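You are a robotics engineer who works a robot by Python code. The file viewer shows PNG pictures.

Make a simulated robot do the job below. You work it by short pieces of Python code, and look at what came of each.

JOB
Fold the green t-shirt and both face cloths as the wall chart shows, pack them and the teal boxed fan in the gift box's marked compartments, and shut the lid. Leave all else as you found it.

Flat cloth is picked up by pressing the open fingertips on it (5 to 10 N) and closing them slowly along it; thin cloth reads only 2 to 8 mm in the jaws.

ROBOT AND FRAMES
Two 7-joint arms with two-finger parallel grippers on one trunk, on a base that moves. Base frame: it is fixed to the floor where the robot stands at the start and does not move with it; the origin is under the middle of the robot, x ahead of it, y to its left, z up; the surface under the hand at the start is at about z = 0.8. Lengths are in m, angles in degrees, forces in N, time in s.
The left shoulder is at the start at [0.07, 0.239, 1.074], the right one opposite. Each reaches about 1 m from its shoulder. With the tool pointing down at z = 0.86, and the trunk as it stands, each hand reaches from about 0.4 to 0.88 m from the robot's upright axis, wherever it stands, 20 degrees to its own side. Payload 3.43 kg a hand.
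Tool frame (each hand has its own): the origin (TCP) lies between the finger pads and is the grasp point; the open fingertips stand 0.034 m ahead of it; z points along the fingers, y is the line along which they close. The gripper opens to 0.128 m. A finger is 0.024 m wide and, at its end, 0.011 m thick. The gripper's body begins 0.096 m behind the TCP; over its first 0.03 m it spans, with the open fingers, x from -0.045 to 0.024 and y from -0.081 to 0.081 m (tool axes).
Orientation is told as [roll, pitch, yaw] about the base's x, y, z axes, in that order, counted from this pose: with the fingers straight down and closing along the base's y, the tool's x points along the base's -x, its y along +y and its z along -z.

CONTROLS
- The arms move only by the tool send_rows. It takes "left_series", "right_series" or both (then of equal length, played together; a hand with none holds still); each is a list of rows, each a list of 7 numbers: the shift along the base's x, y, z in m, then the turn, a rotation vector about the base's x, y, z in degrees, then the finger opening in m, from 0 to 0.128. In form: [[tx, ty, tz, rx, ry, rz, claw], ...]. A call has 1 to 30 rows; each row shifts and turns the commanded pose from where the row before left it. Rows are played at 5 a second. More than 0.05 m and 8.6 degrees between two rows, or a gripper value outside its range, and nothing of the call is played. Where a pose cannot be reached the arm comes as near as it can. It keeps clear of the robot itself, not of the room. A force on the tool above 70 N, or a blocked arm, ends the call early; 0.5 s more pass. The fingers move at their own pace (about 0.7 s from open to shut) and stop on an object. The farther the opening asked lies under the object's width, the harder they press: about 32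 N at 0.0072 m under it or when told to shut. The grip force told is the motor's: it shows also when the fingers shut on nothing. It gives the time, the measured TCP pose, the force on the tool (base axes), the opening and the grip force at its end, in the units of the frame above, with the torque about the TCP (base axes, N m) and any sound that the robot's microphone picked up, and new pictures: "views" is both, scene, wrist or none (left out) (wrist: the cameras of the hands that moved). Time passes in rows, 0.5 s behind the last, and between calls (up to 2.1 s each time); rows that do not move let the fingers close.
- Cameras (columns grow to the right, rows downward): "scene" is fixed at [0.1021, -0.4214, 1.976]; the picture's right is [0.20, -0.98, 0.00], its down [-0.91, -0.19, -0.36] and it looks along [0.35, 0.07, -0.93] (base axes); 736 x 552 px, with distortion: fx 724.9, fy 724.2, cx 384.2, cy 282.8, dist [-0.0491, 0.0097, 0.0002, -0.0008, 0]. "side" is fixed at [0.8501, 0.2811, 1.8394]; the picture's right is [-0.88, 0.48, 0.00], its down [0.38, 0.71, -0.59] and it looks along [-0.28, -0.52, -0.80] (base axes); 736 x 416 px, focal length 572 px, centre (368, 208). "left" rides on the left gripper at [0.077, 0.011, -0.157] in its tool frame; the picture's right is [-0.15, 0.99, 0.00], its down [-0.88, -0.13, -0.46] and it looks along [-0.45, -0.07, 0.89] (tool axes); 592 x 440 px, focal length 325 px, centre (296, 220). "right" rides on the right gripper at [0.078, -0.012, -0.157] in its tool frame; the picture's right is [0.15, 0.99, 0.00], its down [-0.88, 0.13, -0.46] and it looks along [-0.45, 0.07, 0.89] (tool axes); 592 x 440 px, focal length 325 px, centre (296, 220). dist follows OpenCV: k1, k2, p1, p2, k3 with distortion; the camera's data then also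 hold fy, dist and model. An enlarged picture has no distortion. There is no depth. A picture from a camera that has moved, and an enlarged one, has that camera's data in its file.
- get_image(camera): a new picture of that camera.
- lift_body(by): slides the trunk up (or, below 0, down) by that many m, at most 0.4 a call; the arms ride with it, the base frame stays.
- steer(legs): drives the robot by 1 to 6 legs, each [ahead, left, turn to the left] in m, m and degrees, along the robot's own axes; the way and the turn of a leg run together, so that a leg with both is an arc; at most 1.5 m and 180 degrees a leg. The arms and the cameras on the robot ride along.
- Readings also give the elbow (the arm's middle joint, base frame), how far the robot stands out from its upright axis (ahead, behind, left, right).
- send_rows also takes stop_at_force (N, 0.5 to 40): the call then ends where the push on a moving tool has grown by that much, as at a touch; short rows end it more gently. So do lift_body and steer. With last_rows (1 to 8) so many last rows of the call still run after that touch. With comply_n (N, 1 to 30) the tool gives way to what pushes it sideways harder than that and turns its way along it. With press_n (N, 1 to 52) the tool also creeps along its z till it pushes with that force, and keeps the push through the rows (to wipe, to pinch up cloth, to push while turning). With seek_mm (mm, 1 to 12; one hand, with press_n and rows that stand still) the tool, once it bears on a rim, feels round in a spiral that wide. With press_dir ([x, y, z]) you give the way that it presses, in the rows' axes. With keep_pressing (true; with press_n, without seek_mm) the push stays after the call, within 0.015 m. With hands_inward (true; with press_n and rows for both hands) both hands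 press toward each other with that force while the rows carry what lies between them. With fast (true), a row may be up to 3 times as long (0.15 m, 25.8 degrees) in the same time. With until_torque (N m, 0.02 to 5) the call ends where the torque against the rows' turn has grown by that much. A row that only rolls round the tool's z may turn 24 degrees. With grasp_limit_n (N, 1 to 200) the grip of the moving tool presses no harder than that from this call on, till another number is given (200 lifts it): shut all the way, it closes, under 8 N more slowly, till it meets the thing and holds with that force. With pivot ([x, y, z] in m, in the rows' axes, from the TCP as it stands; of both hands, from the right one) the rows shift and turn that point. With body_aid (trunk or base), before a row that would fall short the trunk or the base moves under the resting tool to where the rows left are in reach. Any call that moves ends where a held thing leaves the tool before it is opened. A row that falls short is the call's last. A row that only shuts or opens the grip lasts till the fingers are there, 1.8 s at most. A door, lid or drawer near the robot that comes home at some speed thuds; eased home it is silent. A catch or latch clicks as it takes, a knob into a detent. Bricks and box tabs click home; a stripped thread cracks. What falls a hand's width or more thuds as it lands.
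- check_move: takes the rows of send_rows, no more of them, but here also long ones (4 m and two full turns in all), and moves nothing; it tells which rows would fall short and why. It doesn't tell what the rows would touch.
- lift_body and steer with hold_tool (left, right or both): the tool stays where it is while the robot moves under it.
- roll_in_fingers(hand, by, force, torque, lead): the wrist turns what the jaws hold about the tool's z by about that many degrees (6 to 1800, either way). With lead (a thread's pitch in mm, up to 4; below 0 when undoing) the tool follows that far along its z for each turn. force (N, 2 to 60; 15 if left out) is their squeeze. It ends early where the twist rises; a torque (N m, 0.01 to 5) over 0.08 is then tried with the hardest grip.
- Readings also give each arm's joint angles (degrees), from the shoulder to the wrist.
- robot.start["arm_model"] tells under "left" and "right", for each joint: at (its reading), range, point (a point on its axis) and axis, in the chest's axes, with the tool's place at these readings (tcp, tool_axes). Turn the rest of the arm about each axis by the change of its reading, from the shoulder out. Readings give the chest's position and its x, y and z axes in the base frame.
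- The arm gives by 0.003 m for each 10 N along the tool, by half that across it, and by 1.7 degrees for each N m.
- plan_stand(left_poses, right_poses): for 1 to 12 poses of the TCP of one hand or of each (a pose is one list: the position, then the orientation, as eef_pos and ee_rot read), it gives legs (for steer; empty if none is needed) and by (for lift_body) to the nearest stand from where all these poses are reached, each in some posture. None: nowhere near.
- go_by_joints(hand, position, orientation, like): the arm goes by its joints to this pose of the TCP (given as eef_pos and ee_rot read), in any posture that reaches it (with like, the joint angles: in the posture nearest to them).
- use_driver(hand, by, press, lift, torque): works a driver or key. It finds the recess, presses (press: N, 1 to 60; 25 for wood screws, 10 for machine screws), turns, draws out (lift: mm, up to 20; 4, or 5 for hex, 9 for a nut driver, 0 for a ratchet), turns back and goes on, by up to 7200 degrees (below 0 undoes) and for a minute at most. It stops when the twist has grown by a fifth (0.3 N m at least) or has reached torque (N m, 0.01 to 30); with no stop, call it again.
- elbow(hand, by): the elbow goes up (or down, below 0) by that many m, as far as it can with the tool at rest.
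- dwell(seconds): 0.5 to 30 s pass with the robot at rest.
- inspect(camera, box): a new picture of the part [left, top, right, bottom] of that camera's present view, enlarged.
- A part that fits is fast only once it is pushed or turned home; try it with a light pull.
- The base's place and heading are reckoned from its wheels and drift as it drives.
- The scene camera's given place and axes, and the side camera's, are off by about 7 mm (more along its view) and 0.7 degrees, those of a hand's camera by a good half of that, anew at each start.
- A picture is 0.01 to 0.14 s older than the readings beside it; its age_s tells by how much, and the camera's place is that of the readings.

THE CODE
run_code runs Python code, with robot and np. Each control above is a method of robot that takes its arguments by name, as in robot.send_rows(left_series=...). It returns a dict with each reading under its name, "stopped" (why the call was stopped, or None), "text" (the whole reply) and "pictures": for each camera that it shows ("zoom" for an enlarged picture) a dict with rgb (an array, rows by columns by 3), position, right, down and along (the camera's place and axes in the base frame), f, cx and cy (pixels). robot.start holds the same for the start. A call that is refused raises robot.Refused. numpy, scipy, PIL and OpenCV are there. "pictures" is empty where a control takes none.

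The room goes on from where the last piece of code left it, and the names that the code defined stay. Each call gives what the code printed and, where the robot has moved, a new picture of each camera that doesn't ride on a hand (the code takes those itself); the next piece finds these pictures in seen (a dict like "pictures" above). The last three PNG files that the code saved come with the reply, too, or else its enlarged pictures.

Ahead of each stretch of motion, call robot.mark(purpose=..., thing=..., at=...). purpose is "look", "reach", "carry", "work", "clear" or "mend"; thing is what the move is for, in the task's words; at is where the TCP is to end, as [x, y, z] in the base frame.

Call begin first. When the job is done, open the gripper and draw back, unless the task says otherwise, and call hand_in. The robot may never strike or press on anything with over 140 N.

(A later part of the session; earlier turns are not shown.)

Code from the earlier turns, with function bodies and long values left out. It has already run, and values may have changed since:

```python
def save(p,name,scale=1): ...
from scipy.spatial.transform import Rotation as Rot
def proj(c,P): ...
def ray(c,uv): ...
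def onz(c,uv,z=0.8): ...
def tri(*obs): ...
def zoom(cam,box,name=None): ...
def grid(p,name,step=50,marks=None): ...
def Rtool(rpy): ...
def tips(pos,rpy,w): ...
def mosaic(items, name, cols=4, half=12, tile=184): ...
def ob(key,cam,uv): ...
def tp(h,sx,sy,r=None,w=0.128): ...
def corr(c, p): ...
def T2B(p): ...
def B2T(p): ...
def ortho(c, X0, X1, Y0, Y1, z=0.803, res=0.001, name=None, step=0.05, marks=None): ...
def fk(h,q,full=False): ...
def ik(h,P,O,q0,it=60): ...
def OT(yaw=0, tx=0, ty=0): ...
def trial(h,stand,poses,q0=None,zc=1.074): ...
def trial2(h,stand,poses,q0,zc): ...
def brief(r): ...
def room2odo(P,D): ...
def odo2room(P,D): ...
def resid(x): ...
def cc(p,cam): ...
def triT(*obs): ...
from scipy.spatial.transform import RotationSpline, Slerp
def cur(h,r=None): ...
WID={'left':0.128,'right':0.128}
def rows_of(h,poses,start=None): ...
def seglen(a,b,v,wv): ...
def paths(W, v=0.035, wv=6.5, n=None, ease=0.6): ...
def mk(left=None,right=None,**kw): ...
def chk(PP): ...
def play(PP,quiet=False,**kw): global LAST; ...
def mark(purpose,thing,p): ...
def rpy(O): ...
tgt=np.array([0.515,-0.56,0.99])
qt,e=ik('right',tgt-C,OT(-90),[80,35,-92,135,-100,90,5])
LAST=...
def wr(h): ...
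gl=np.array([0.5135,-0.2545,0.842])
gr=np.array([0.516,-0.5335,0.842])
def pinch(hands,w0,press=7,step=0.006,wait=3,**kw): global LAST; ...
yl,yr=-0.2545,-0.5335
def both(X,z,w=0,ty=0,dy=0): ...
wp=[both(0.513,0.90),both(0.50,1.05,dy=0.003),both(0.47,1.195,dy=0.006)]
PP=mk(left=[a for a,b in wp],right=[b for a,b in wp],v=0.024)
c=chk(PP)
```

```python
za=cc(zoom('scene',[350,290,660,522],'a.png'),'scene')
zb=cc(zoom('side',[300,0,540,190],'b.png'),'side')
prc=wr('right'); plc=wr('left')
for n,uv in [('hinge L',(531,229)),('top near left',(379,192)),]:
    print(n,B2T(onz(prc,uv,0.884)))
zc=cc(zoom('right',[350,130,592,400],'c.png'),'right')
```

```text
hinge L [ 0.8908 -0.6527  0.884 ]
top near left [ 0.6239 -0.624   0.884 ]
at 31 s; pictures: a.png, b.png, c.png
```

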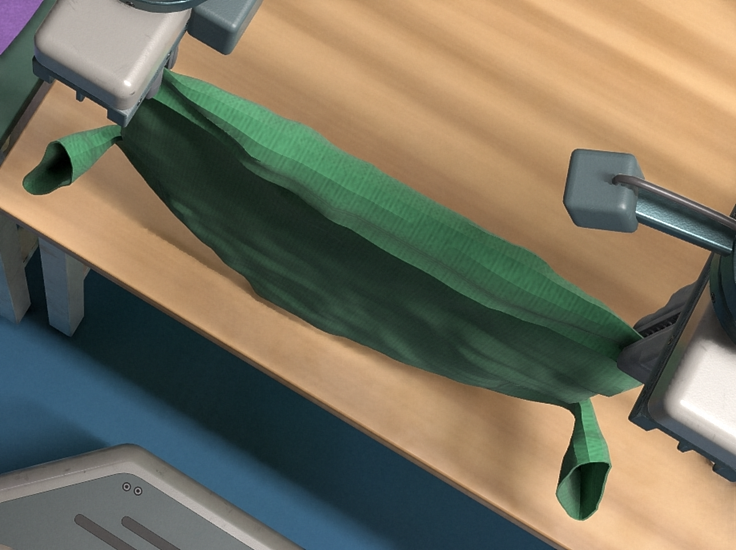

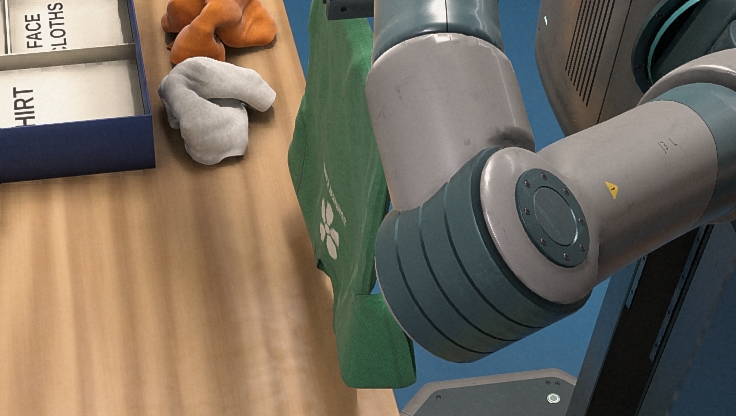

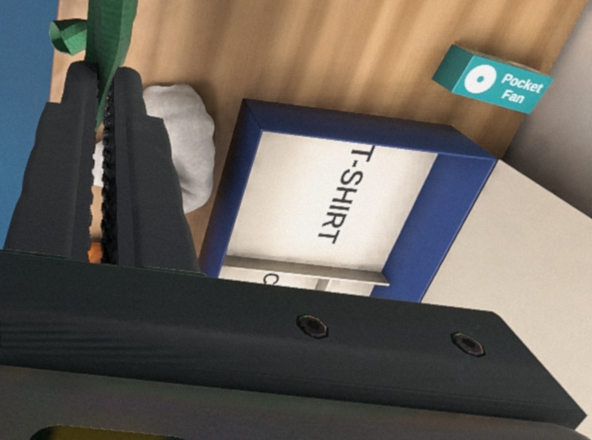

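```python
wp=[both(0.485,1.175,dy=0.006),both(0.532,1.13,dy=0.006),both(0.66,1.012,dy=0.006),both(0.775,0.895,dy=0.006)]
PP=mk(left=[a for a,b in wp],right=[b for a,b in wp],v=0.022)
c=chk(PP)
if 'every row' in c['text']:
    mark('work','green t-shirt',both(0.82,0.845,dy=0.006)[1][0])
    r=play(PP,views='wrist')
    save(r['pictures']['right'],'c.png')
def look(cam='scene',name='a.png',X0=0.38,X1=1.0,Y0=-0.75,Y1=-0.1,z=0.805,res=0.001,marks=None):
    c0=cc(robot.get_image(camera=cam)['pictures'][cam],cam)
    if cam in('scene','side'):
        uv=proj(c0,T2B([[X,Y,z] for X in(X0,X1) for Y in (Y0,Y1)])); H,W=c0['rgb'].shape[:2]
        b=[max(0,uv[:,0].min()),max(0,uv[:,1].min()),min(W,uv[:,0].max()),min(H,uv[:,1].max())]
        c0=cc(zoom(cam,b),cam)
    ortho(c0,X0,X1,Y0,Y1,z=z,res=res,name=name,marks=marks); return c0
look('scene','a.png'); look('side','b.png')
```

```text
21 rows: every row is in reach
t 35.5 stopped None
left T [ 0.7744 -0.2485  0.8949] rot [-0.3, -0.1, -109.8] F [-0.2, -0.1, -0.1] w 0.0044 g 11.3 q [80.5, 32.9, -85.7, 89.9, 82.1, -89.0, -33.5] elb [0.56 0.01 1.14]
right T [ 0.7775 -0.528   0.8947] rot [0.0, -0.2, -109.6] F [0.1, 0.0, -0.1] w 0.0044 g 10.1 q [81.5, 23.7, -87.4, 86.3, -98.0, 88.7, -27.4] elb [ 0.59 -0.81  1.15]
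left joints allow a turn about the tool's z of: [130.0, -210.0]
right joints allow a turn about the tool's z of: [200.0, -140.0]
at 36 s; pictures: scene, side, c.png, a.png, b.png
```

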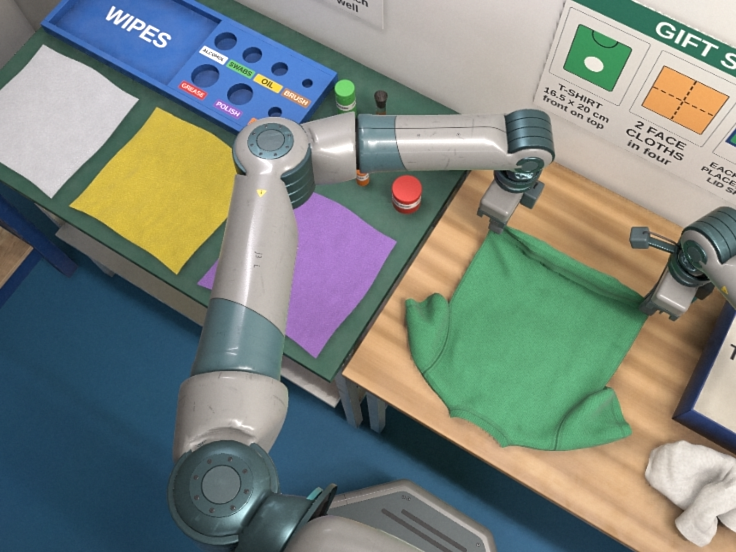

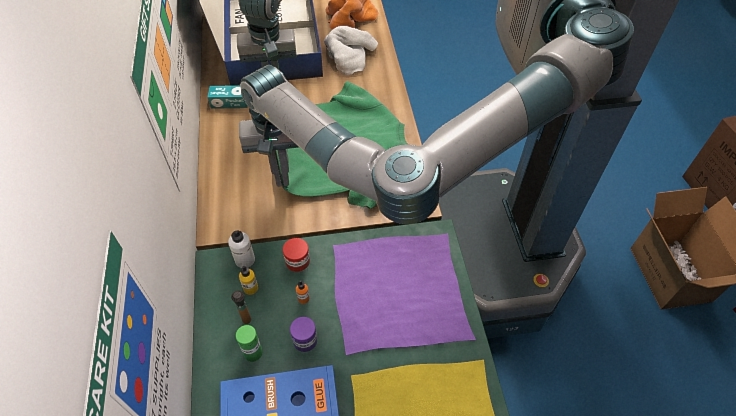

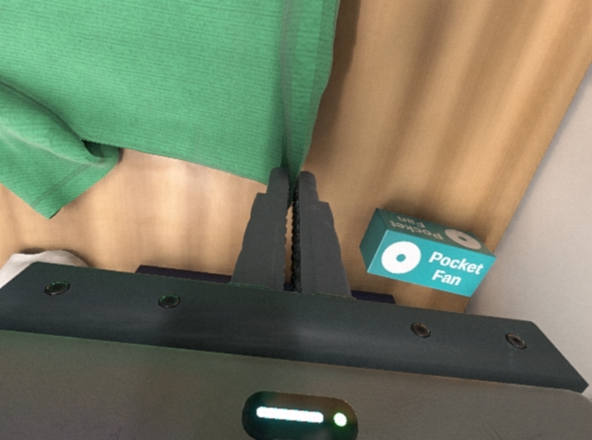

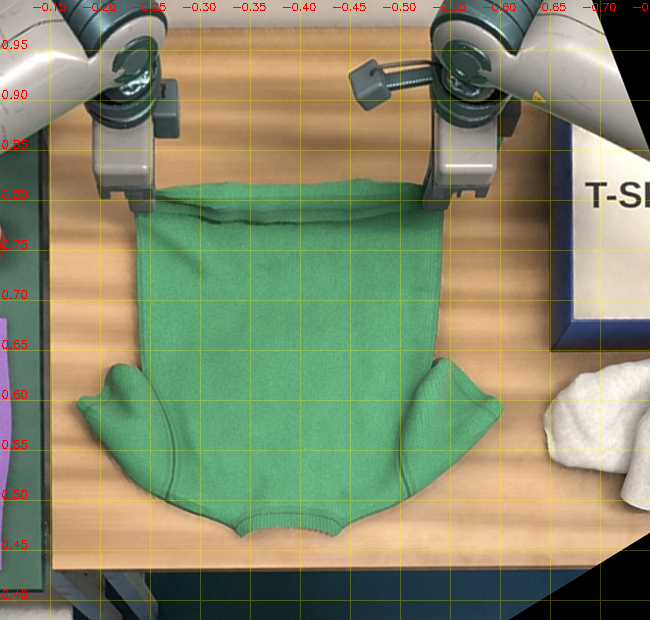

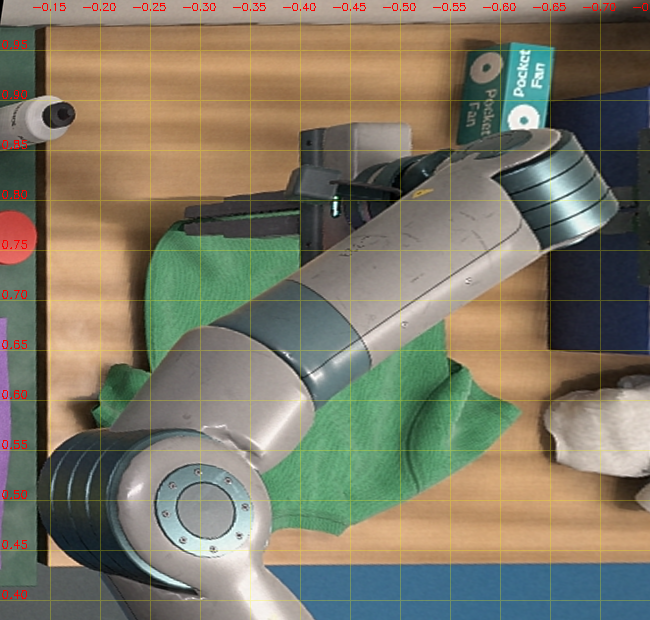

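```python
wp=[both(0.808,0.862,dy=0.006),both(0.826,0.846,dy=0.006)]
P1=mk(left=[a for a,b in wp],right=[b for a,b in wp],v=0.018)
tail=[both(0.830,0.846,0.012,dy=.006),both(0.838,0.846,0.022,dy=.006),both(0.850,0.846,0.030,dy=.006),both(0.863,0.848,0.036,dy=.006),both(0.875,0.856,0.040,dy=.006),both(0.880,0.875,0.044,dy=.006),both(0.878,0.90,0.046,dy=.006)]
P2={'left':[a for a,b in tail],'right':[b for a,b in tail]}
c=chk({h:P1[h]+P2[h] for h in P1})
if 'every row' in c['text']:
    r=play(P1,quiet=True)
    mark('clear','green t-shirt',tail[-1][1][0])
    r=play(P2,views='wrist')
    save(r['pictures']['left'],'b.png'); save(r['pictures']['right'],'c.png')
    look('scene','a.png')
```

```text
13 rows: every row is in reach
t 39.8 stopped None
left T [ 0.8785 -0.249   0.8997] rot [-0.2, 0.2, -109.9] F [0.1, 0.1, -0.3] w 0.0464 g 0.0 q [82.7, 21.7, -85.4, 61.3, 82.9, -88.4, -50.9] elb [ 0.59 -0.06  1.15]
right T [ 0.8811 -0.5274  0.9002] rot [-0.2, 0.2, -109.7] F [-0.4, 0.0, -0.6] w 0.0442 g 0.2 q [83.3, 13.3, -86.5, 56.6, -96.5, 87.8, -46.6] elb [ 0.61 -0.74  1.16]
left joints allow a turn about the tool's z of: [120.0, -220.0]
right joints allow a turn about the tool's z of: [220.0, -120.0]
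at 40 s; pictures: scene, side, b.png, c.png, a.png
```

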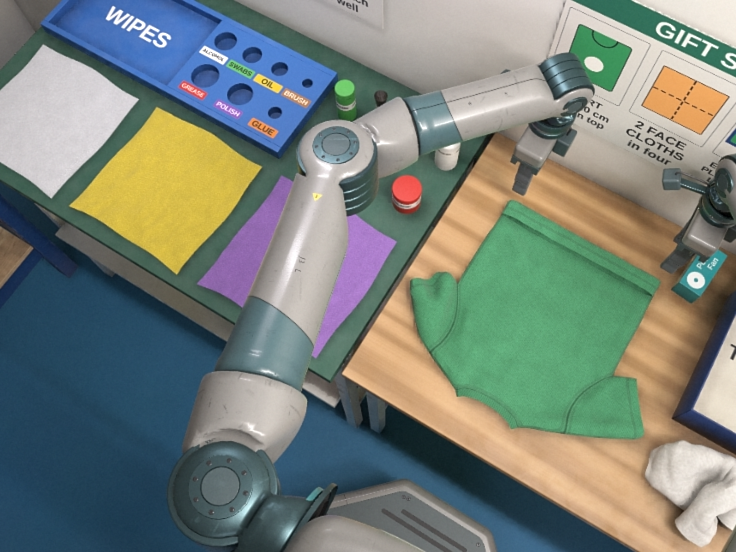

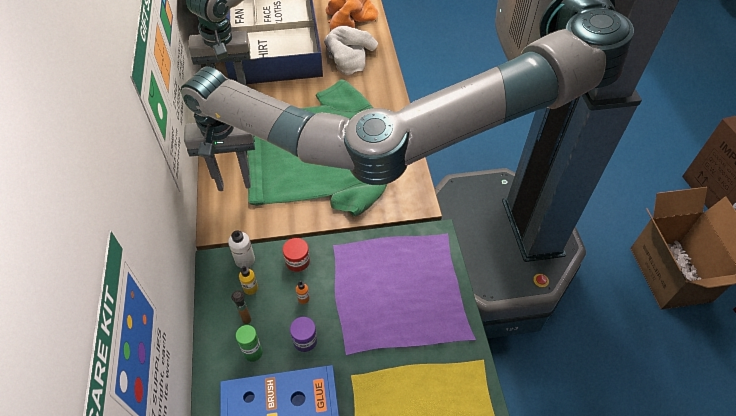

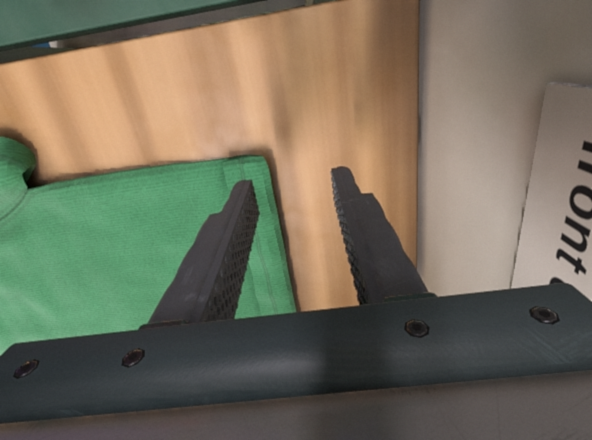

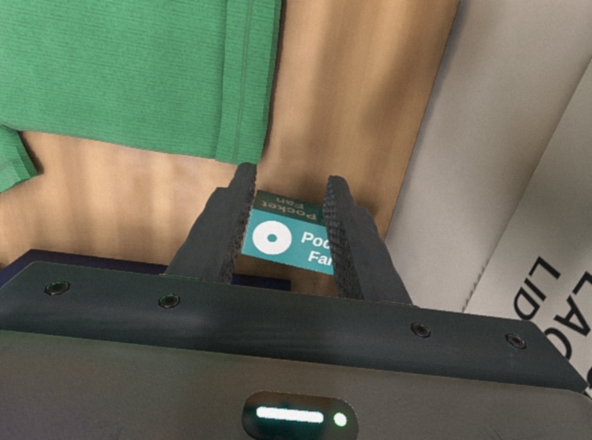

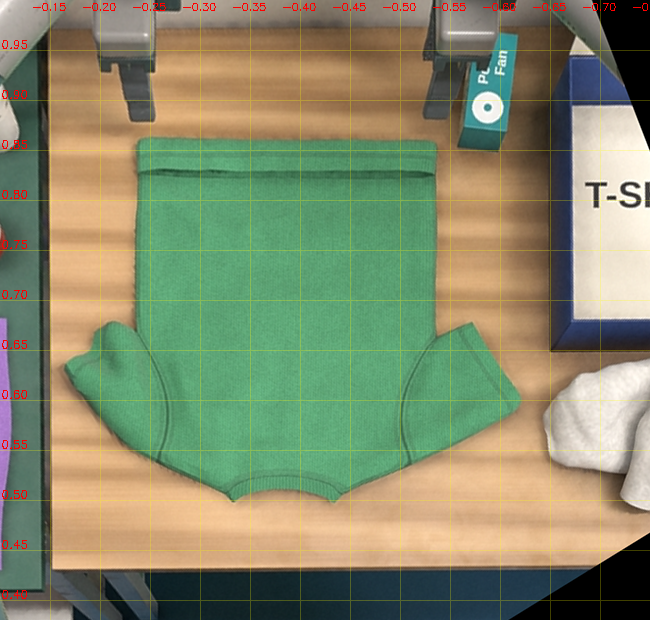

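```python
zoom('side',[230,135,400,231],'a.png')
zoom('scene',[480,180,680,330],'b.png')
zoom('right',[160,0,400,180],'c.png')
```

```text
at 40 s; pictures: a.png, b.png, c.png
```

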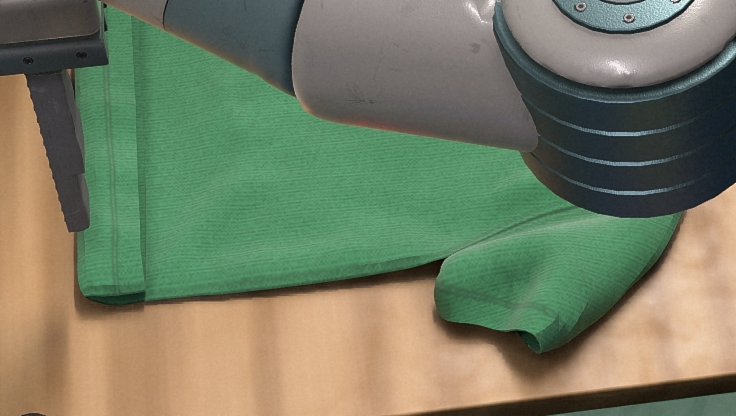

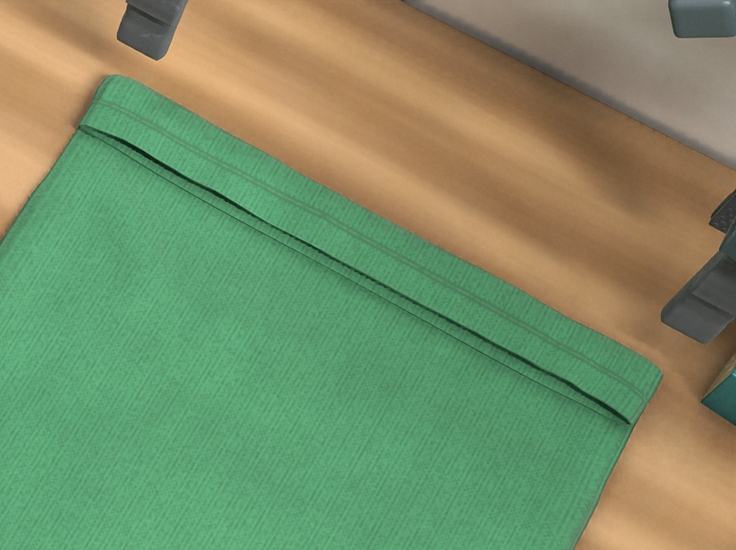

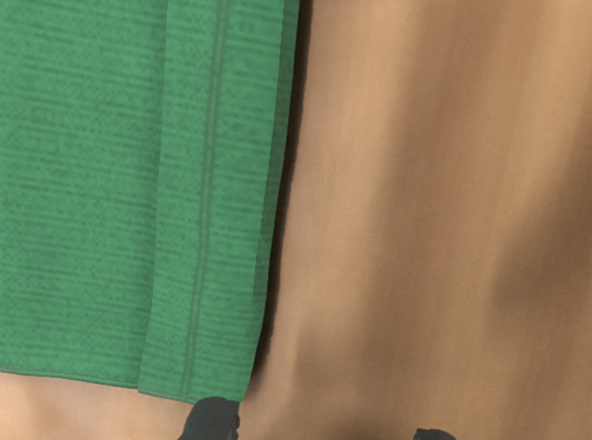

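```python
zoom('side',[235,170,305,215],'a.png')
zoom('scene',[390,255,513,347],'b.png')
zoom('left',[180,130,300,220],'c.png')
```

```text
at 40 s; pictures: a.png, b.png, c.png
```

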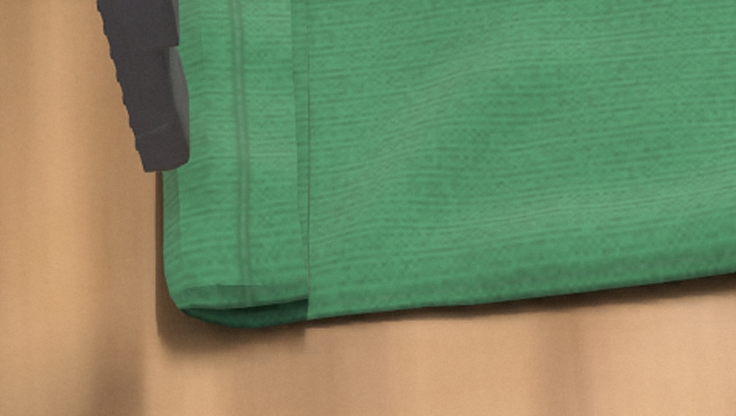

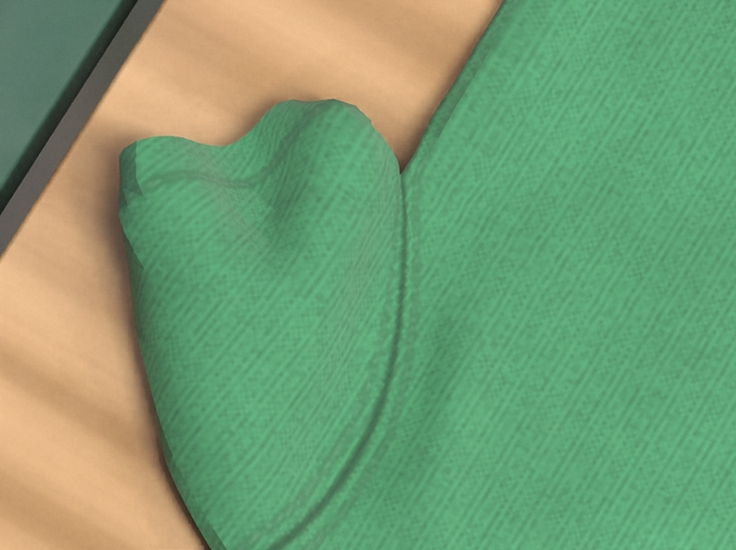

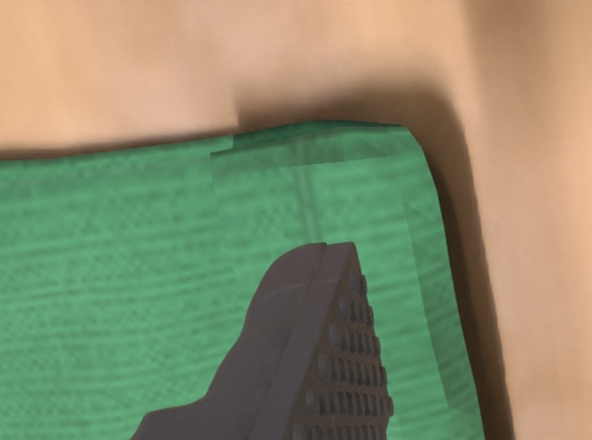

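```python
def fold_path(p0,p1,h,n,O0,O1,w=0):
    # rounded tent-shaped path from p0 to p1, apex h above the line
    out=[]; sl=Slerp([0,1],Rot.from_matrix([O0,O1]))
    for k in range(1,n+1):
        s=k/n; s=s-0.25*np.sin(2*np.pi*s)/(2*np.pi)*2
        u=0.5*(s+(1-np.cos(np.pi*s))/2)
        p=np.asarray(p0)+(np.asarray(p1)-p0)*u; p[2]+=h*np.sin(np.pi*s)
        out.append((p,sl(u).as_matrix(),w))
    return out
def tipp(pt,O,low=0):  # TCP for a fingertip centre at pt
    return np.asarray(pt,float)-0.034*O[:,2]
def tips2tcp(L): return [(tipp(p,o),o,w) for p,o,w in L]
for nm,far,near,ty in [('A','right','left',0),('A lean','right','left',-20),('B','left','right',0)]:
    Of=OT(0); On=OT(0,0,ty)
    Wp={far:[(np.array([0.842,-0.513,0.90]),Of,0.034),(np.array([0.842,-0.513,0.845]),Of,0.034)],near:[(tipp([0.60,-0.585,0.88],On),On,0.04),(tipp([0.60,-0.585,0.81],On),On,0.04)]}
    PA=mk(**Wp)
    F={far:tips2tcp(fold_path([0.842,-0.498,0.805],[0.842,-0.44,0.82],0.025,12,Of,OT(0,-25))),near:tips2tcp(fold_path([0.60,-0.567,0.803],[0.60,-0.376,0.82],0.08,12,On,OT(0,-30,ty)))}
    print(nm); chk(PA); chk({h:PA[h]+F[h] for h in PA})
print(OT(0,-25)[:,2],OT(0,0,-20)[:,2])
```

```text
A
19 rows: every row is in reach
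31 rows: every row is in reach
A lean
19 rows: every row is in reach
31 rows: every row is in reach
B
18 rows: every row is in reach
30 rows: every row is in reach
[ 0.     -0.4226 -0.9063] [ 0.342   0.     -0.9397]
at 40 s; pictures: scene, side
```

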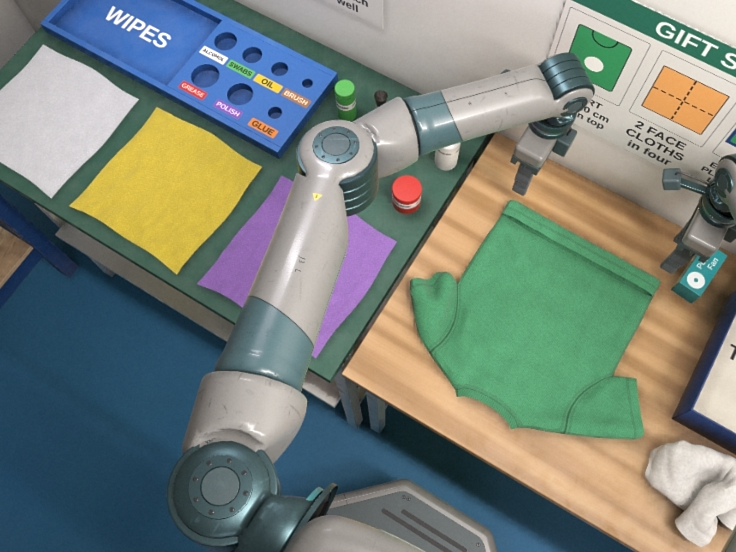

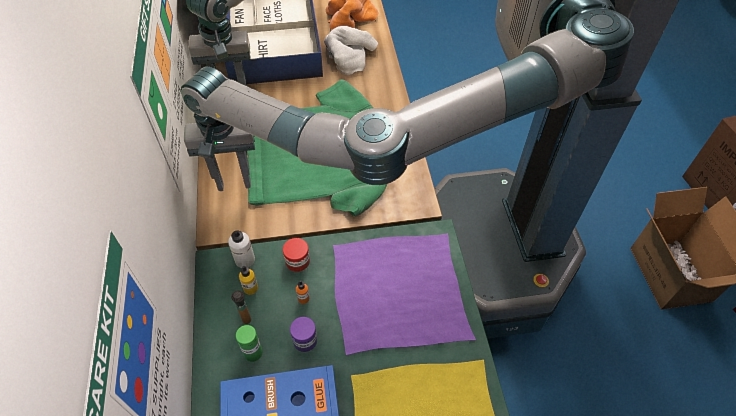

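```python
def body_spheres(h,q,C):
    p,o,pts,_=fk(h,q,True); S=[]
    for s in np.linspace(0,1,8): S.append((*(pts[1]+(pts[3]-pts[1])*s+C),0.06))
    for s in np.linspace(0,1,8): S.append((*(pts[3]+(pts[5]-pts[3])*s+C),0.055))
    for l,r_ in [((0,0,-0.18),0.045),((0,0,-0.15),0.045),((0.08,0,-0.165),0.028),((0.05,0,-0.165),0.015)]+[((-0.01,y,-0.12),0.036) for y in(-0.055,-0.025,0,0.025,0.055)]+[((0,0,z),0.018) for z in(-0.06,-0.03,0,0.02)]:
        S.append((*(p+o@np.array(l)+C),r_))
    return np.array(S)
def boxdist(P,lo,hi): return np.linalg.norm(np.maximum(0,np.maximum(np.array(lo)-P,P-np.array(hi))),axis=1)
LIDOPEN=True
def clearance(PP,verbose=False):
    C=B2T(LAST['chest position']); q={h:np.array(LAST[h+'_joint angles']) for h in('left','right')}
    n=len(next(iter(PP.values()))); best={}
    def upd(k,v,i):
        if k not in best or v<best[k][0]: best[k]=(round(float(v),3),i)
    for i in range(n):
        S={}
        for h in q:
            if h in PP:
                q[h],e=ik(h,PP[h][i][0]-C,PP[h][i][1],q[h]); upd('-ikerr '+h,-e,i)
            S[h]=body_spheres(h,q[h],C); A=S[h]; B=A[:-4]
            upd('wall '+h,(0.975-A[:,0]-A[:,3]).min(),i)
            upd('table '+h,(boxdist(B[:,:3],(0.43,-2,0.7),(1,1,0.80))-B[:,3]).min(),i)
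            upd('box '+h,(boxdist(B[:,:3],(0.65,-1.04,0.8),(0.90,-0.65,0.885))-B[:,3]).min(),i)
            if LIDOPEN: upd('lid '+h,min((boxdist(A[:,:3],(0.895+0.06*s,-1.04,0.885+0.245*s),(0.98,-0.65,0.885+0.245*s+.02))-A[:,3]).min() for s in np.linspace(0,0.95,10)),i)
            upd('bottles '+h,(boxdist(A[:,:3],(0.72,-0.12,0.8),(0.92,0.1,0.92))-A[:,3]).min(),i)
        D=np.linalg.norm(S['left'][:,None,:3]-S['right'][None,:,:3],axis=2)-S['left'][:,None,3]-S['right'][None,:,3]
        upd('arms',D.min(),i)
        if verbose: print(i,np.round(q['left']),np.round(q['right']),round(D.min(),3))
    print({k:v for k,v in best.items() if (v[0]<0.06 and not k.startswith('-')) or v[0]<-0.002}, 'end q',np.round(q['left']),np.round(q['right']))
for nm,far,near,ty in [('A','right','left',0),('A lean','right','left',-20),('B','left','right',0),('B lean','left','right',-20)]:
    Of=OT(0); On=OT(0,0,ty)
    Wp={far:[(np.array([0.842,-0.513,0.90]),Of,0.034),(np.array([0.842,-0.513,0.845]),Of,0.034)],near:[(tipp([0.60,-0.585,0.88],On),On,0.04),(tipp([0.60,-0.585,0.81],On),On,0.04)]}
    PA=mk(**Wp)
    F={far:tips2tcp(fold_path([0.842,-0.498,0.805],[0.842,-0.44,0.82],0.025,12,Of,OT(0,-25))),near:tips2tcp(fold_path([0.60,-0.567,0.803],[0.60,-0.376,0.82],0.08,12,On,OT(0,-30,ty)))}
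    print(nm); clearance({h:PA[h]+F[h] for h in PA})
```

```text
A
{'wall left': (0.02, 0), 'box left': (0.053, 18), 'wall right': (0.004, 0), 'arms': (0.001, 5)} end q [ 56.  42. -73. 121.  75. -68.  73.] [  81.  -12. -102.   35. -103.   96. -132.]
A lean
{'wall left': (0.021, 0), 'wall right': (0.004, 0), 'arms': (0.018, 5)} end q [ 54.  45. -79. 134.  43. -65.  89.] [  81.  -12. -102.   35. -103.   96. -132.]
B
{'wall left': (0.007, 0), 'wall right': (0.018, 0), 'box right': (0.053, 17), 'arms': (-0.014, 29)} end q [ 70.  16. -73.  65.  85. -74.  44.] [  81.   -9. -104.   85.  -95.  107.  -84.]
B lean
{'wall left': (0.007, 0), 'wall right': (0.02, 0), 'arms': (0.023, 29)} end q [ 70.  16. -73.  65.  85. -74.  44.] [  82.  -11. -109.   97. -108.  109.  -69.]
at 40 s; pictures: none, as the robot has not moved
```

```python
look('scene','a.png',0.47,0.90,-0.66,-0.33,res=0.0006)
On=OT(0,0,-10)
PA=mk(left=[(np.array([0.70,-0.33,0.92]),OT(-45,0,-8),0.044),(tipp([0.605,-0.55,0.865],On),OT(-5,0,-10),0.044),(tipp([0.602,-0.584,0.812],On),On,0.044)])
clearance(PA,True); chk(PA)
```

```text
0 [ 82.  24. -85.  66.  83. -88. -45.] [ 83.  13. -86.  57. -96.  88. -47.] 0.127
1 [ 82.  27. -85.  75.  82. -88. -34.] [ 83.  13. -86.  57. -96.  88. -47.] 0.129
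2 [ 81.  29. -85.  84.  81. -88. -22.] [ 83.  13. -86.  57. -96.  88. -47.] 0.131
3 [ 81.  31. -85.  91.  80. -89.  -9.] [ 83.  13. -86.  57. -96.  88. -47.] 0.133
4 [ 81.  32. -84.  97.  78. -89.   3.] [ 83.  13. -86.  57. -96.  88. -47.] 0.136
5 [ 80.  32. -84. 103.  77. -90.  15.] [ 83.  13. -86.  57. -96.  88. -47.] 0.14
6 [ 80.  31. -84. 107.  75. -91.  26.] [ 83.  13. -86.  57. -96.  88. -47.] 0.146
7 [ 79.  29. -84. 110.  74. -93.  37.] [ 83.  13. -86.  57. -96.  88. -47.] 0.153
8 [ 79.  26. -84. 113.  73. -94.  48.] [ 83.  13. -86.  57. -96.  88. -47.] 0.159
9 [ 78.  22. -84. 114.  72. -96.  58.] [ 83.  13. -86.  57. -96.  88. -47.] 0.153
10 [ 77.  17. -84. 114.  71. -97.  68.] [ 83.  13. -86.  57. -96.  88. -47.] 0.139
11 [ 76.  12. -84. 112.  69. -99.  78.] [ 83.  13. -86.  57. -96.  88. -47.] 0.119
12 [  75.    7.  -84.  110.   68. -100.   86.] [ 83.  13. -86.  57. -96.  88. -47.] 0.099
13 [  74.    3.  -85.  107.   66. -101.   93.] [ 83.  13. -86.  57. -96.  88. -47.] 0.078
14 [  73.   -1.  -85.  104.   65. -101.   97.] [ 83.  13. -86.  57. -96.  88. -47.] 0.056
15 [ 70.  -2. -87. 101.  62. -99.  99.] [ 83.  13. -86.  57. -96.  88. -47.] 0.051
16 [ 69.  -3. -88.  99.  60. -98. 100.] [ 83.  13. -86.  57. -96.  88. -47.] 0.052
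{'wall left': (0.02, 0), 'wall right': (0.005, 16), 'arms': (0.051, 15)} end q [ 69.  -3. -88.  99.  60. -98. 100.] [ 83.  13. -86.  57. -96.  88. -47.]
17 rows: every row is in reach
at 40 s; pictures: scene, side, a.png
```

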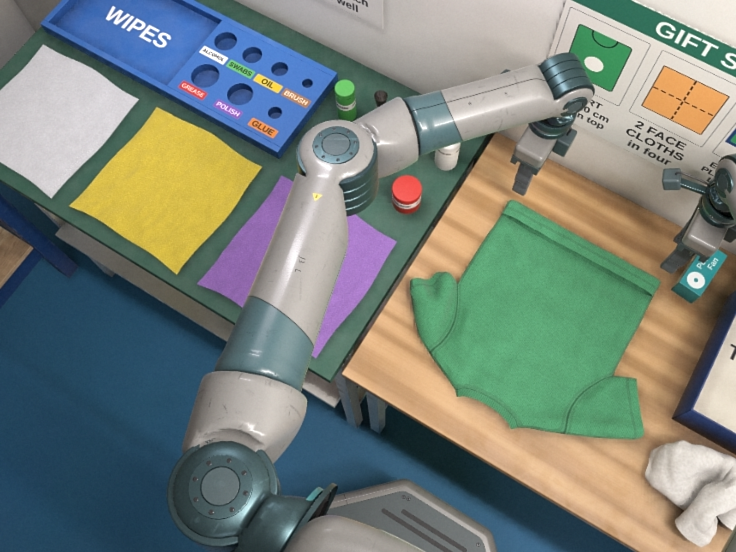

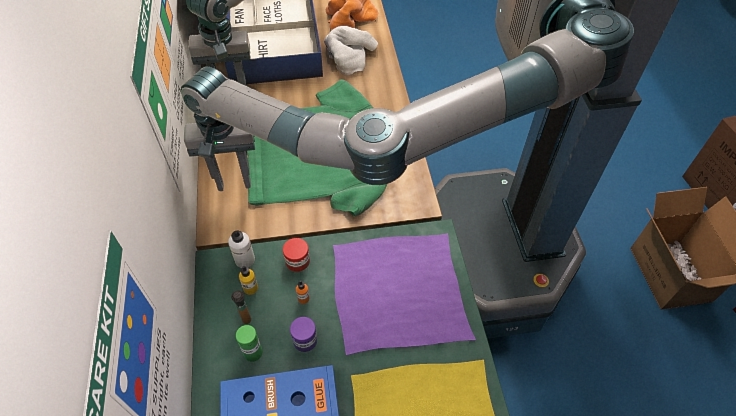

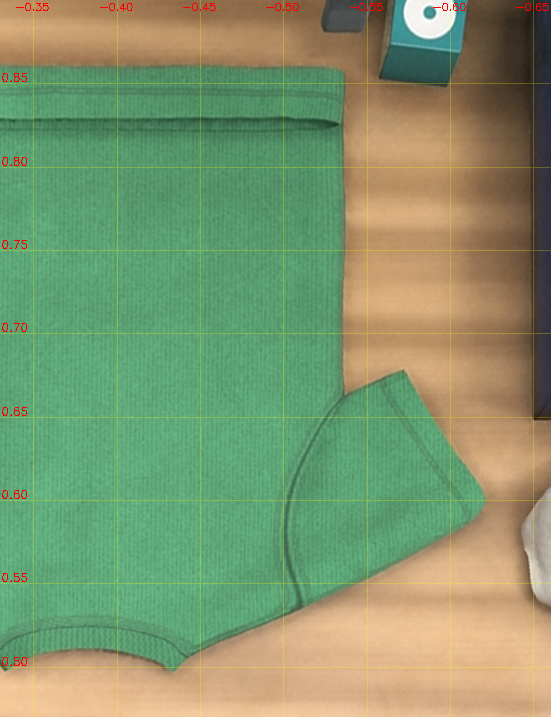

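```python
On=OT(0,0,-8)
PA=mk(left=[(np.array([0.70,-0.33,0.92]),OT(-45,0,-8),0.044),(tipp([0.605,-0.55,0.865],On),OT(-5,0,-8),0.044),(tipp([0.603,-0.585,0.809],On),On,0.044)],
      right=[(np.array([0.845,-0.527,0.915]),OT(-45),0.055),(np.array([0.82,-0.527,0.92]),OT(-5),0.065),(np.array([0.815,-0.527,0.92]),OT(0),0.07)])
clearance(PA); c=chk(PA)
def pinch2(spec,press=7,n=6,wait=2,**kw):
    # spec: hand -> shift of the TCP (table frame) spread over the closing
    global LAST
    ser={}
    for h,sh in spec.items():
        w0=WID[h]; ws=np.linspace(w0,0.0,n+2)[1:-1]; d=T2B(np.asarray(sh,float))/n
        ser[h+'_series']=[[0,0,0,0,0,0,float(w0)]]*wait+[[float(d[0]),float(d[1]),0,0,0,0,float(w)] for w in ws]+[[0,0,0,0,0,0,0.0]]
    r=robot.send_rows(**ser,press_n=press,**kw); LAST=r
    for h in spec: WID[h]=0
    brief(r); return r
if 'every row' in c['text']:
    mark('reach','green t-shirt',PA['left'][-1][0])
    r=play(PA)
    r=pinch2({'left':[0,0.019,0]})
    zoom('left',[196,100,396,250],'b.png')
```

```text
{'wall left': (0.019, 0), 'wall right': (0.005, 0)} end q [ 69.  -3. -88.  97.  62. -97.  98.] [  85.   20.  -89.   77.  -95.   88. -124.]
18 rows: every row is in reach
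t 44.6 stopped None
left T [ 0.5977 -0.5847  0.8431] rot [0.2, -8.1, -19.7] F [0.1, 0.0, 0.3] w 0.0436 g 0.1 q [72.1, -3.3, -90.7, 97.9, 64.1, -94.5, 100.3] elb [ 0.59 -0.25  1.07]
right T [ 0.8153 -0.5275  0.9201] rot [0.0, 0.0, -19.9] F [0.4, 0.0, 0.0] w 0.0689 g 0.0 q [85.2, 20.7, -88.7, 77.4, -94.7, 88.6, -122.9] elb [ 0.6  -0.79  1.17]
left joints allow a turn about the tool's z of: [280.0, -80.0]
right joints allow a turn about the tool's z of: [300.0, -40.0]
t 46.7 stopped None
left T [ 0.599  -0.567   0.8373] rot [-0.2, -8.1, -19.7] F [-0.3, -1.5, 6.8] w 0.0029 g 31.5 q [71.5, -0.6, -90.8, 100.3, 63.3, -93.9, 100.0] elb [ 0.59 -0.23  1.07]
right T [ 0.8151 -0.5275  0.9203] rot [0.0, -0.1, -19.9] F [0.4, 0.1, -0.2] w 0.0689 g 0.0 q [85.1, 20.6, -88.7, 77.3, -94.7, 88.6, -123.0] elb [ 0.6  -0.79  1.17]
at 47 s; pictures: scene, side, b.png
```

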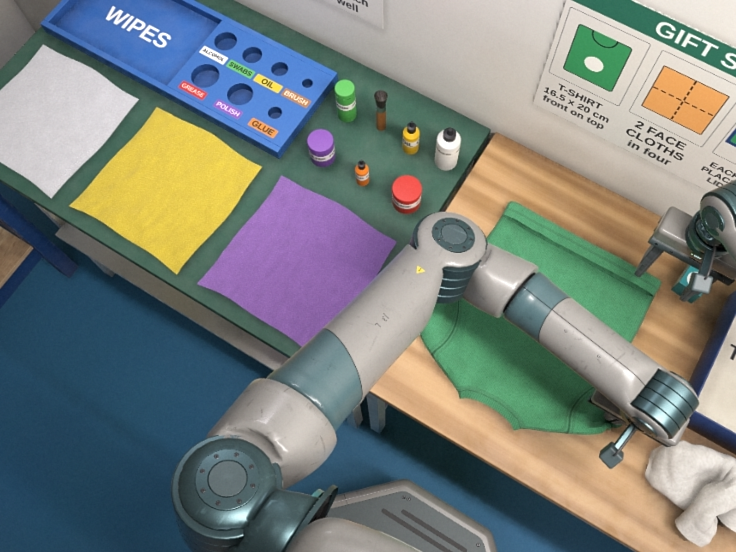

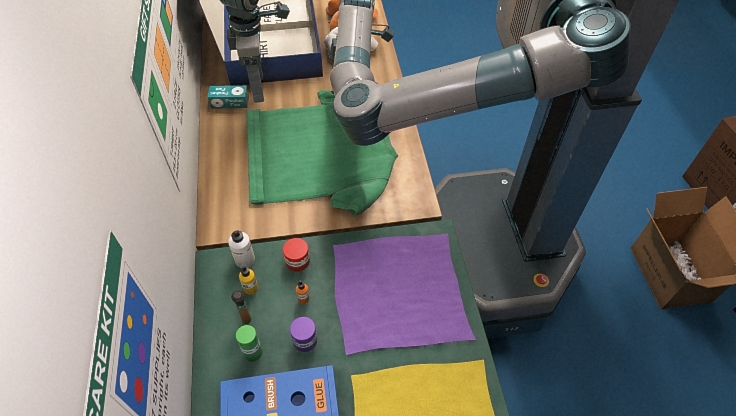

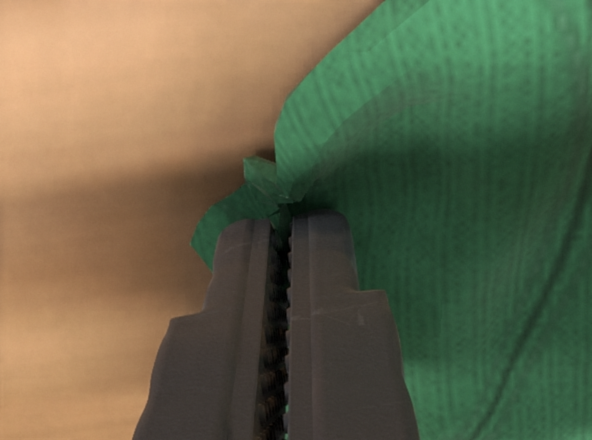

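```python
O1=OT(0,-8,-8)
PA=mk(left=[(tipp([0.604,-0.545,0.845],On),On,0),(tipp([0.606,-0.485,0.888],O1),O1,0)],v=0.018)
mark('work','green t-shirt',PA['left'][-1][0])
r=play(PA,views='wrist')
save(robot.get_image(camera='right')['pictures']['right'],'c.png')
zs=cc(zoom('side',[230,70,420,200],'a.png'),'side'); zc=cc(zoom('scene',[520,220,720,420],'b.png'),'scene')
```

```text
t 49.1 stopped None
left T [ 0.6013 -0.4785  0.9188] rot [-7.5, -7.9, -19.1] F [-0.2, -0.3, -0.6] w 0.0029 g 31.5 q [74.7, 14.4, -81.6, 117.7, 69.3, -94.8, 99.8] elb [ 0.59 -0.12  1.1 ]
right T [ 0.8152 -0.527   0.9202] rot [-0.1, 0.0, -20.0] F [0.3, 0.3, 0.0] w 0.0689 g 0.0 q [85.2, 20.7, -88.7, 77.4, -94.7, 88.6, -122.9] elb [ 0.6  -0.79  1.17]
left joints allow a turn about the tool's z of: [280.0, -80.0]
at 49 s; pictures: scene, side, c.png, a.png, b.png
```

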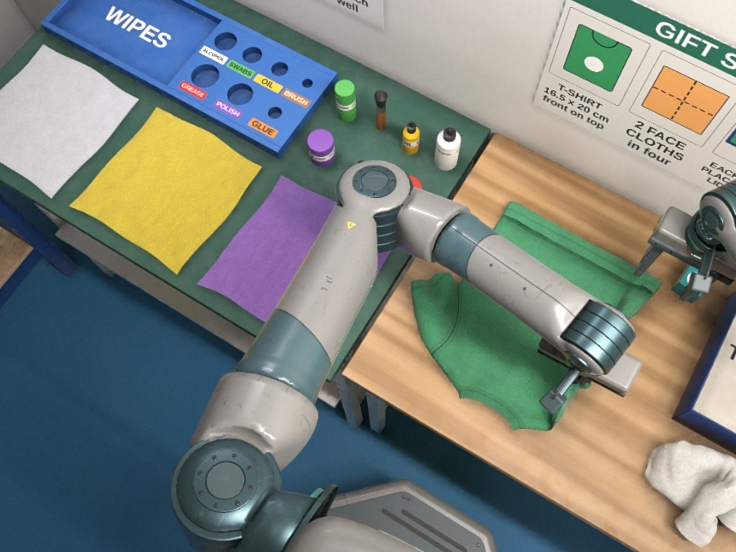

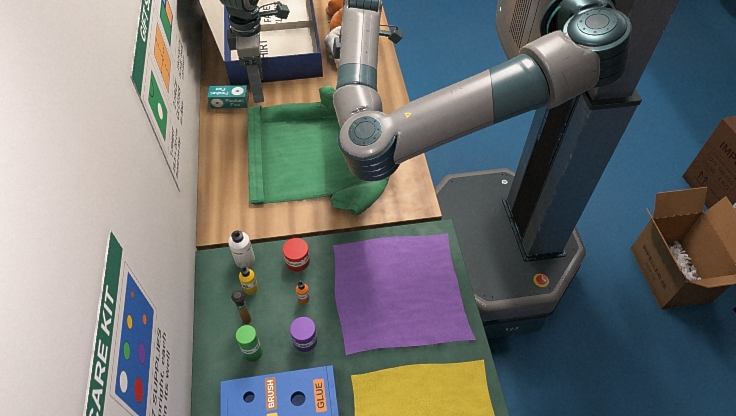

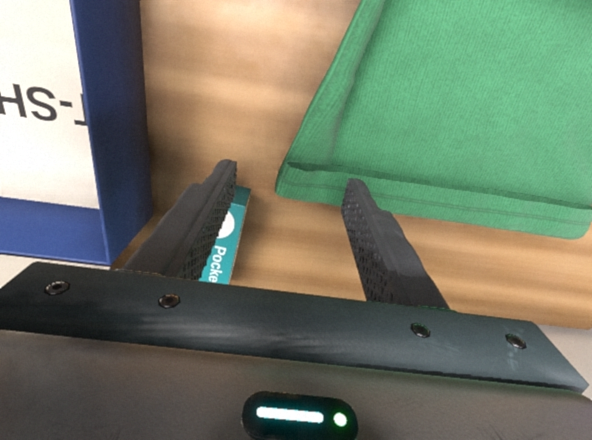

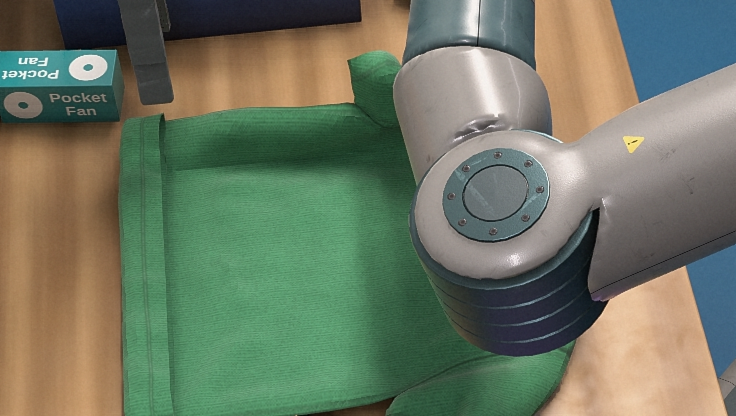

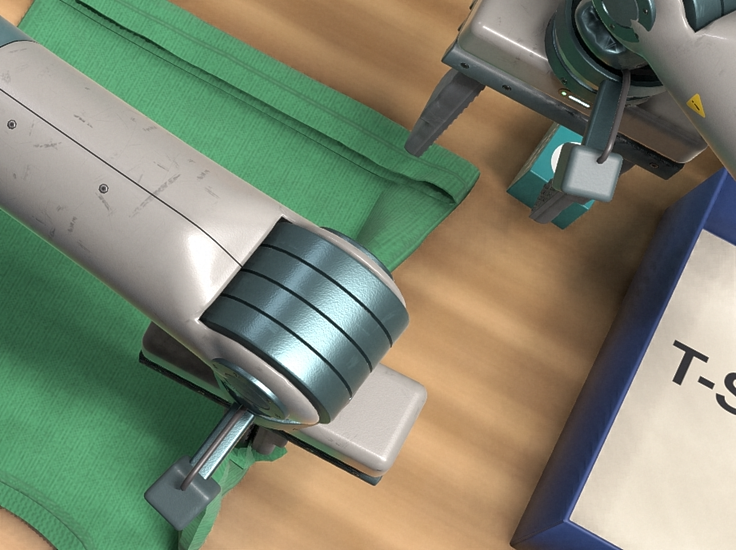

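```python
prc=wr('right')
print('flap corner',triT((zc,(458,203)),(prc,(283,163)),(zs,(163,115))))
print('roll corner',triT((zc,(479,173)),(prc,(276,190)),(zs,(124,121))))
def curve3(c1,pts1,c2,pts2):
    # intersect rays of pts1 with the surface swept by polyline pts2 seen from c2
    out=[]; P2=np.array(pts2,float); tt=np.linspace(0,len(P2)-1,300); Q=np.stack([np.interp(tt,range(len(P2)),P2[:,i]) for i in(0,1)],1)
    for uv in pts1:
        best=min((tri((c1,uv),(c2,q)) for q in Q),key=lambda a:a[1][0]); out.append(B2T(best[0])); print(uv,np.round(out[-1],4),best[1])
curve3(prc,[(297,135),(318,92),(340,45),(360,3)],zs,[(165,120),(200,114),(240,107),(290,105),(350,103)])
for uv in [(338,150),(345,110),(358,70),(378,15)]: print('crease',B2T(onz(prc,uv,0.806)))
```

```text
flap corner (array([ 0.8179, -0.5326,  0.8277]), [0.0011, 0.0011, 0.0004])
roll corner (array([ 0.847 , -0.5363,  0.8206]), [0.0007, 0.0023, 0.0023])
(297, 135) [ 0.7937 -0.526   0.8304] [0.0, 0.0]
(318, 92) [ 0.7602 -0.5167  0.8423] [0.0001, 0.0001]
(340, 45) [ 0.7305 -0.5084  0.8484] [0.0001, 0.0001]
(360, 3) [ 0.7077 -0.5019  0.8525] [0.0001, 0.0001]
crease [ 0.8064 -0.4886  0.806 ]
crease [ 0.7735 -0.4898  0.806 ]
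crease [ 0.7433 -0.4863  0.806 ]
crease [ 0.7063 -0.4805  0.806 ]
at 49 s; pictures: none, as the robot has not moved
```

```python
O=OT(0)
PA=mk(right=[(tipp([0.821,-0.517,0.85],O),O,0.062),(tipp([0.821,-0.516,0.817],O),O,0.060)],v=0.02)
cl=[(tipp([0.821,-0.516+0.028*s,0.817+0.008*s],O),O,0.060*(1-s)) for s in np.linspace(0,1,7)[1:]]
PA['right']+=cl+[cl[-1]]
clearance(PA)
mark('reach','green t-shirt',cl[-1][0])
r=play(PA)
zoom('right',[176,60,416,240],'c.png')
zs=cc(zoom('side',[230,70,420,200],'a.png'),'side'); zc=cc(zoom('scene',[520,220,720,420],'b.png'),'scene')
```

```text
{} end q [ 75.  14. -82. 118.  69. -95. 100.] [  80.   14.  -91.   70.  -98.   84. -124.]
t 52.1 stopped None
left T [ 0.6017 -0.478   0.9187] rot [-7.5, -7.9, -19.1] F [0.0, 0.0, -0.3] w 0.0029 g 32.2 q [74.6, 14.5, -81.6, 117.6, 69.2, -94.8, 99.7] elb [ 0.59 -0.12  1.1 ]
right T [ 0.821  -0.4877  0.8588] rot [0.4, -0.1, -19.8] F [-0.3, -0.1, -0.4] w 0.0035 g 32.3 q [80.6, 15.2, -90.4, 71.2, -97.8, 83.9, -123.3] elb [ 0.6  -0.75  1.14]
right joints allow a turn about the tool's z of: [300.0, -40.0]
at 52 s; pictures: scene, side, c.png, a.png, b.png
```

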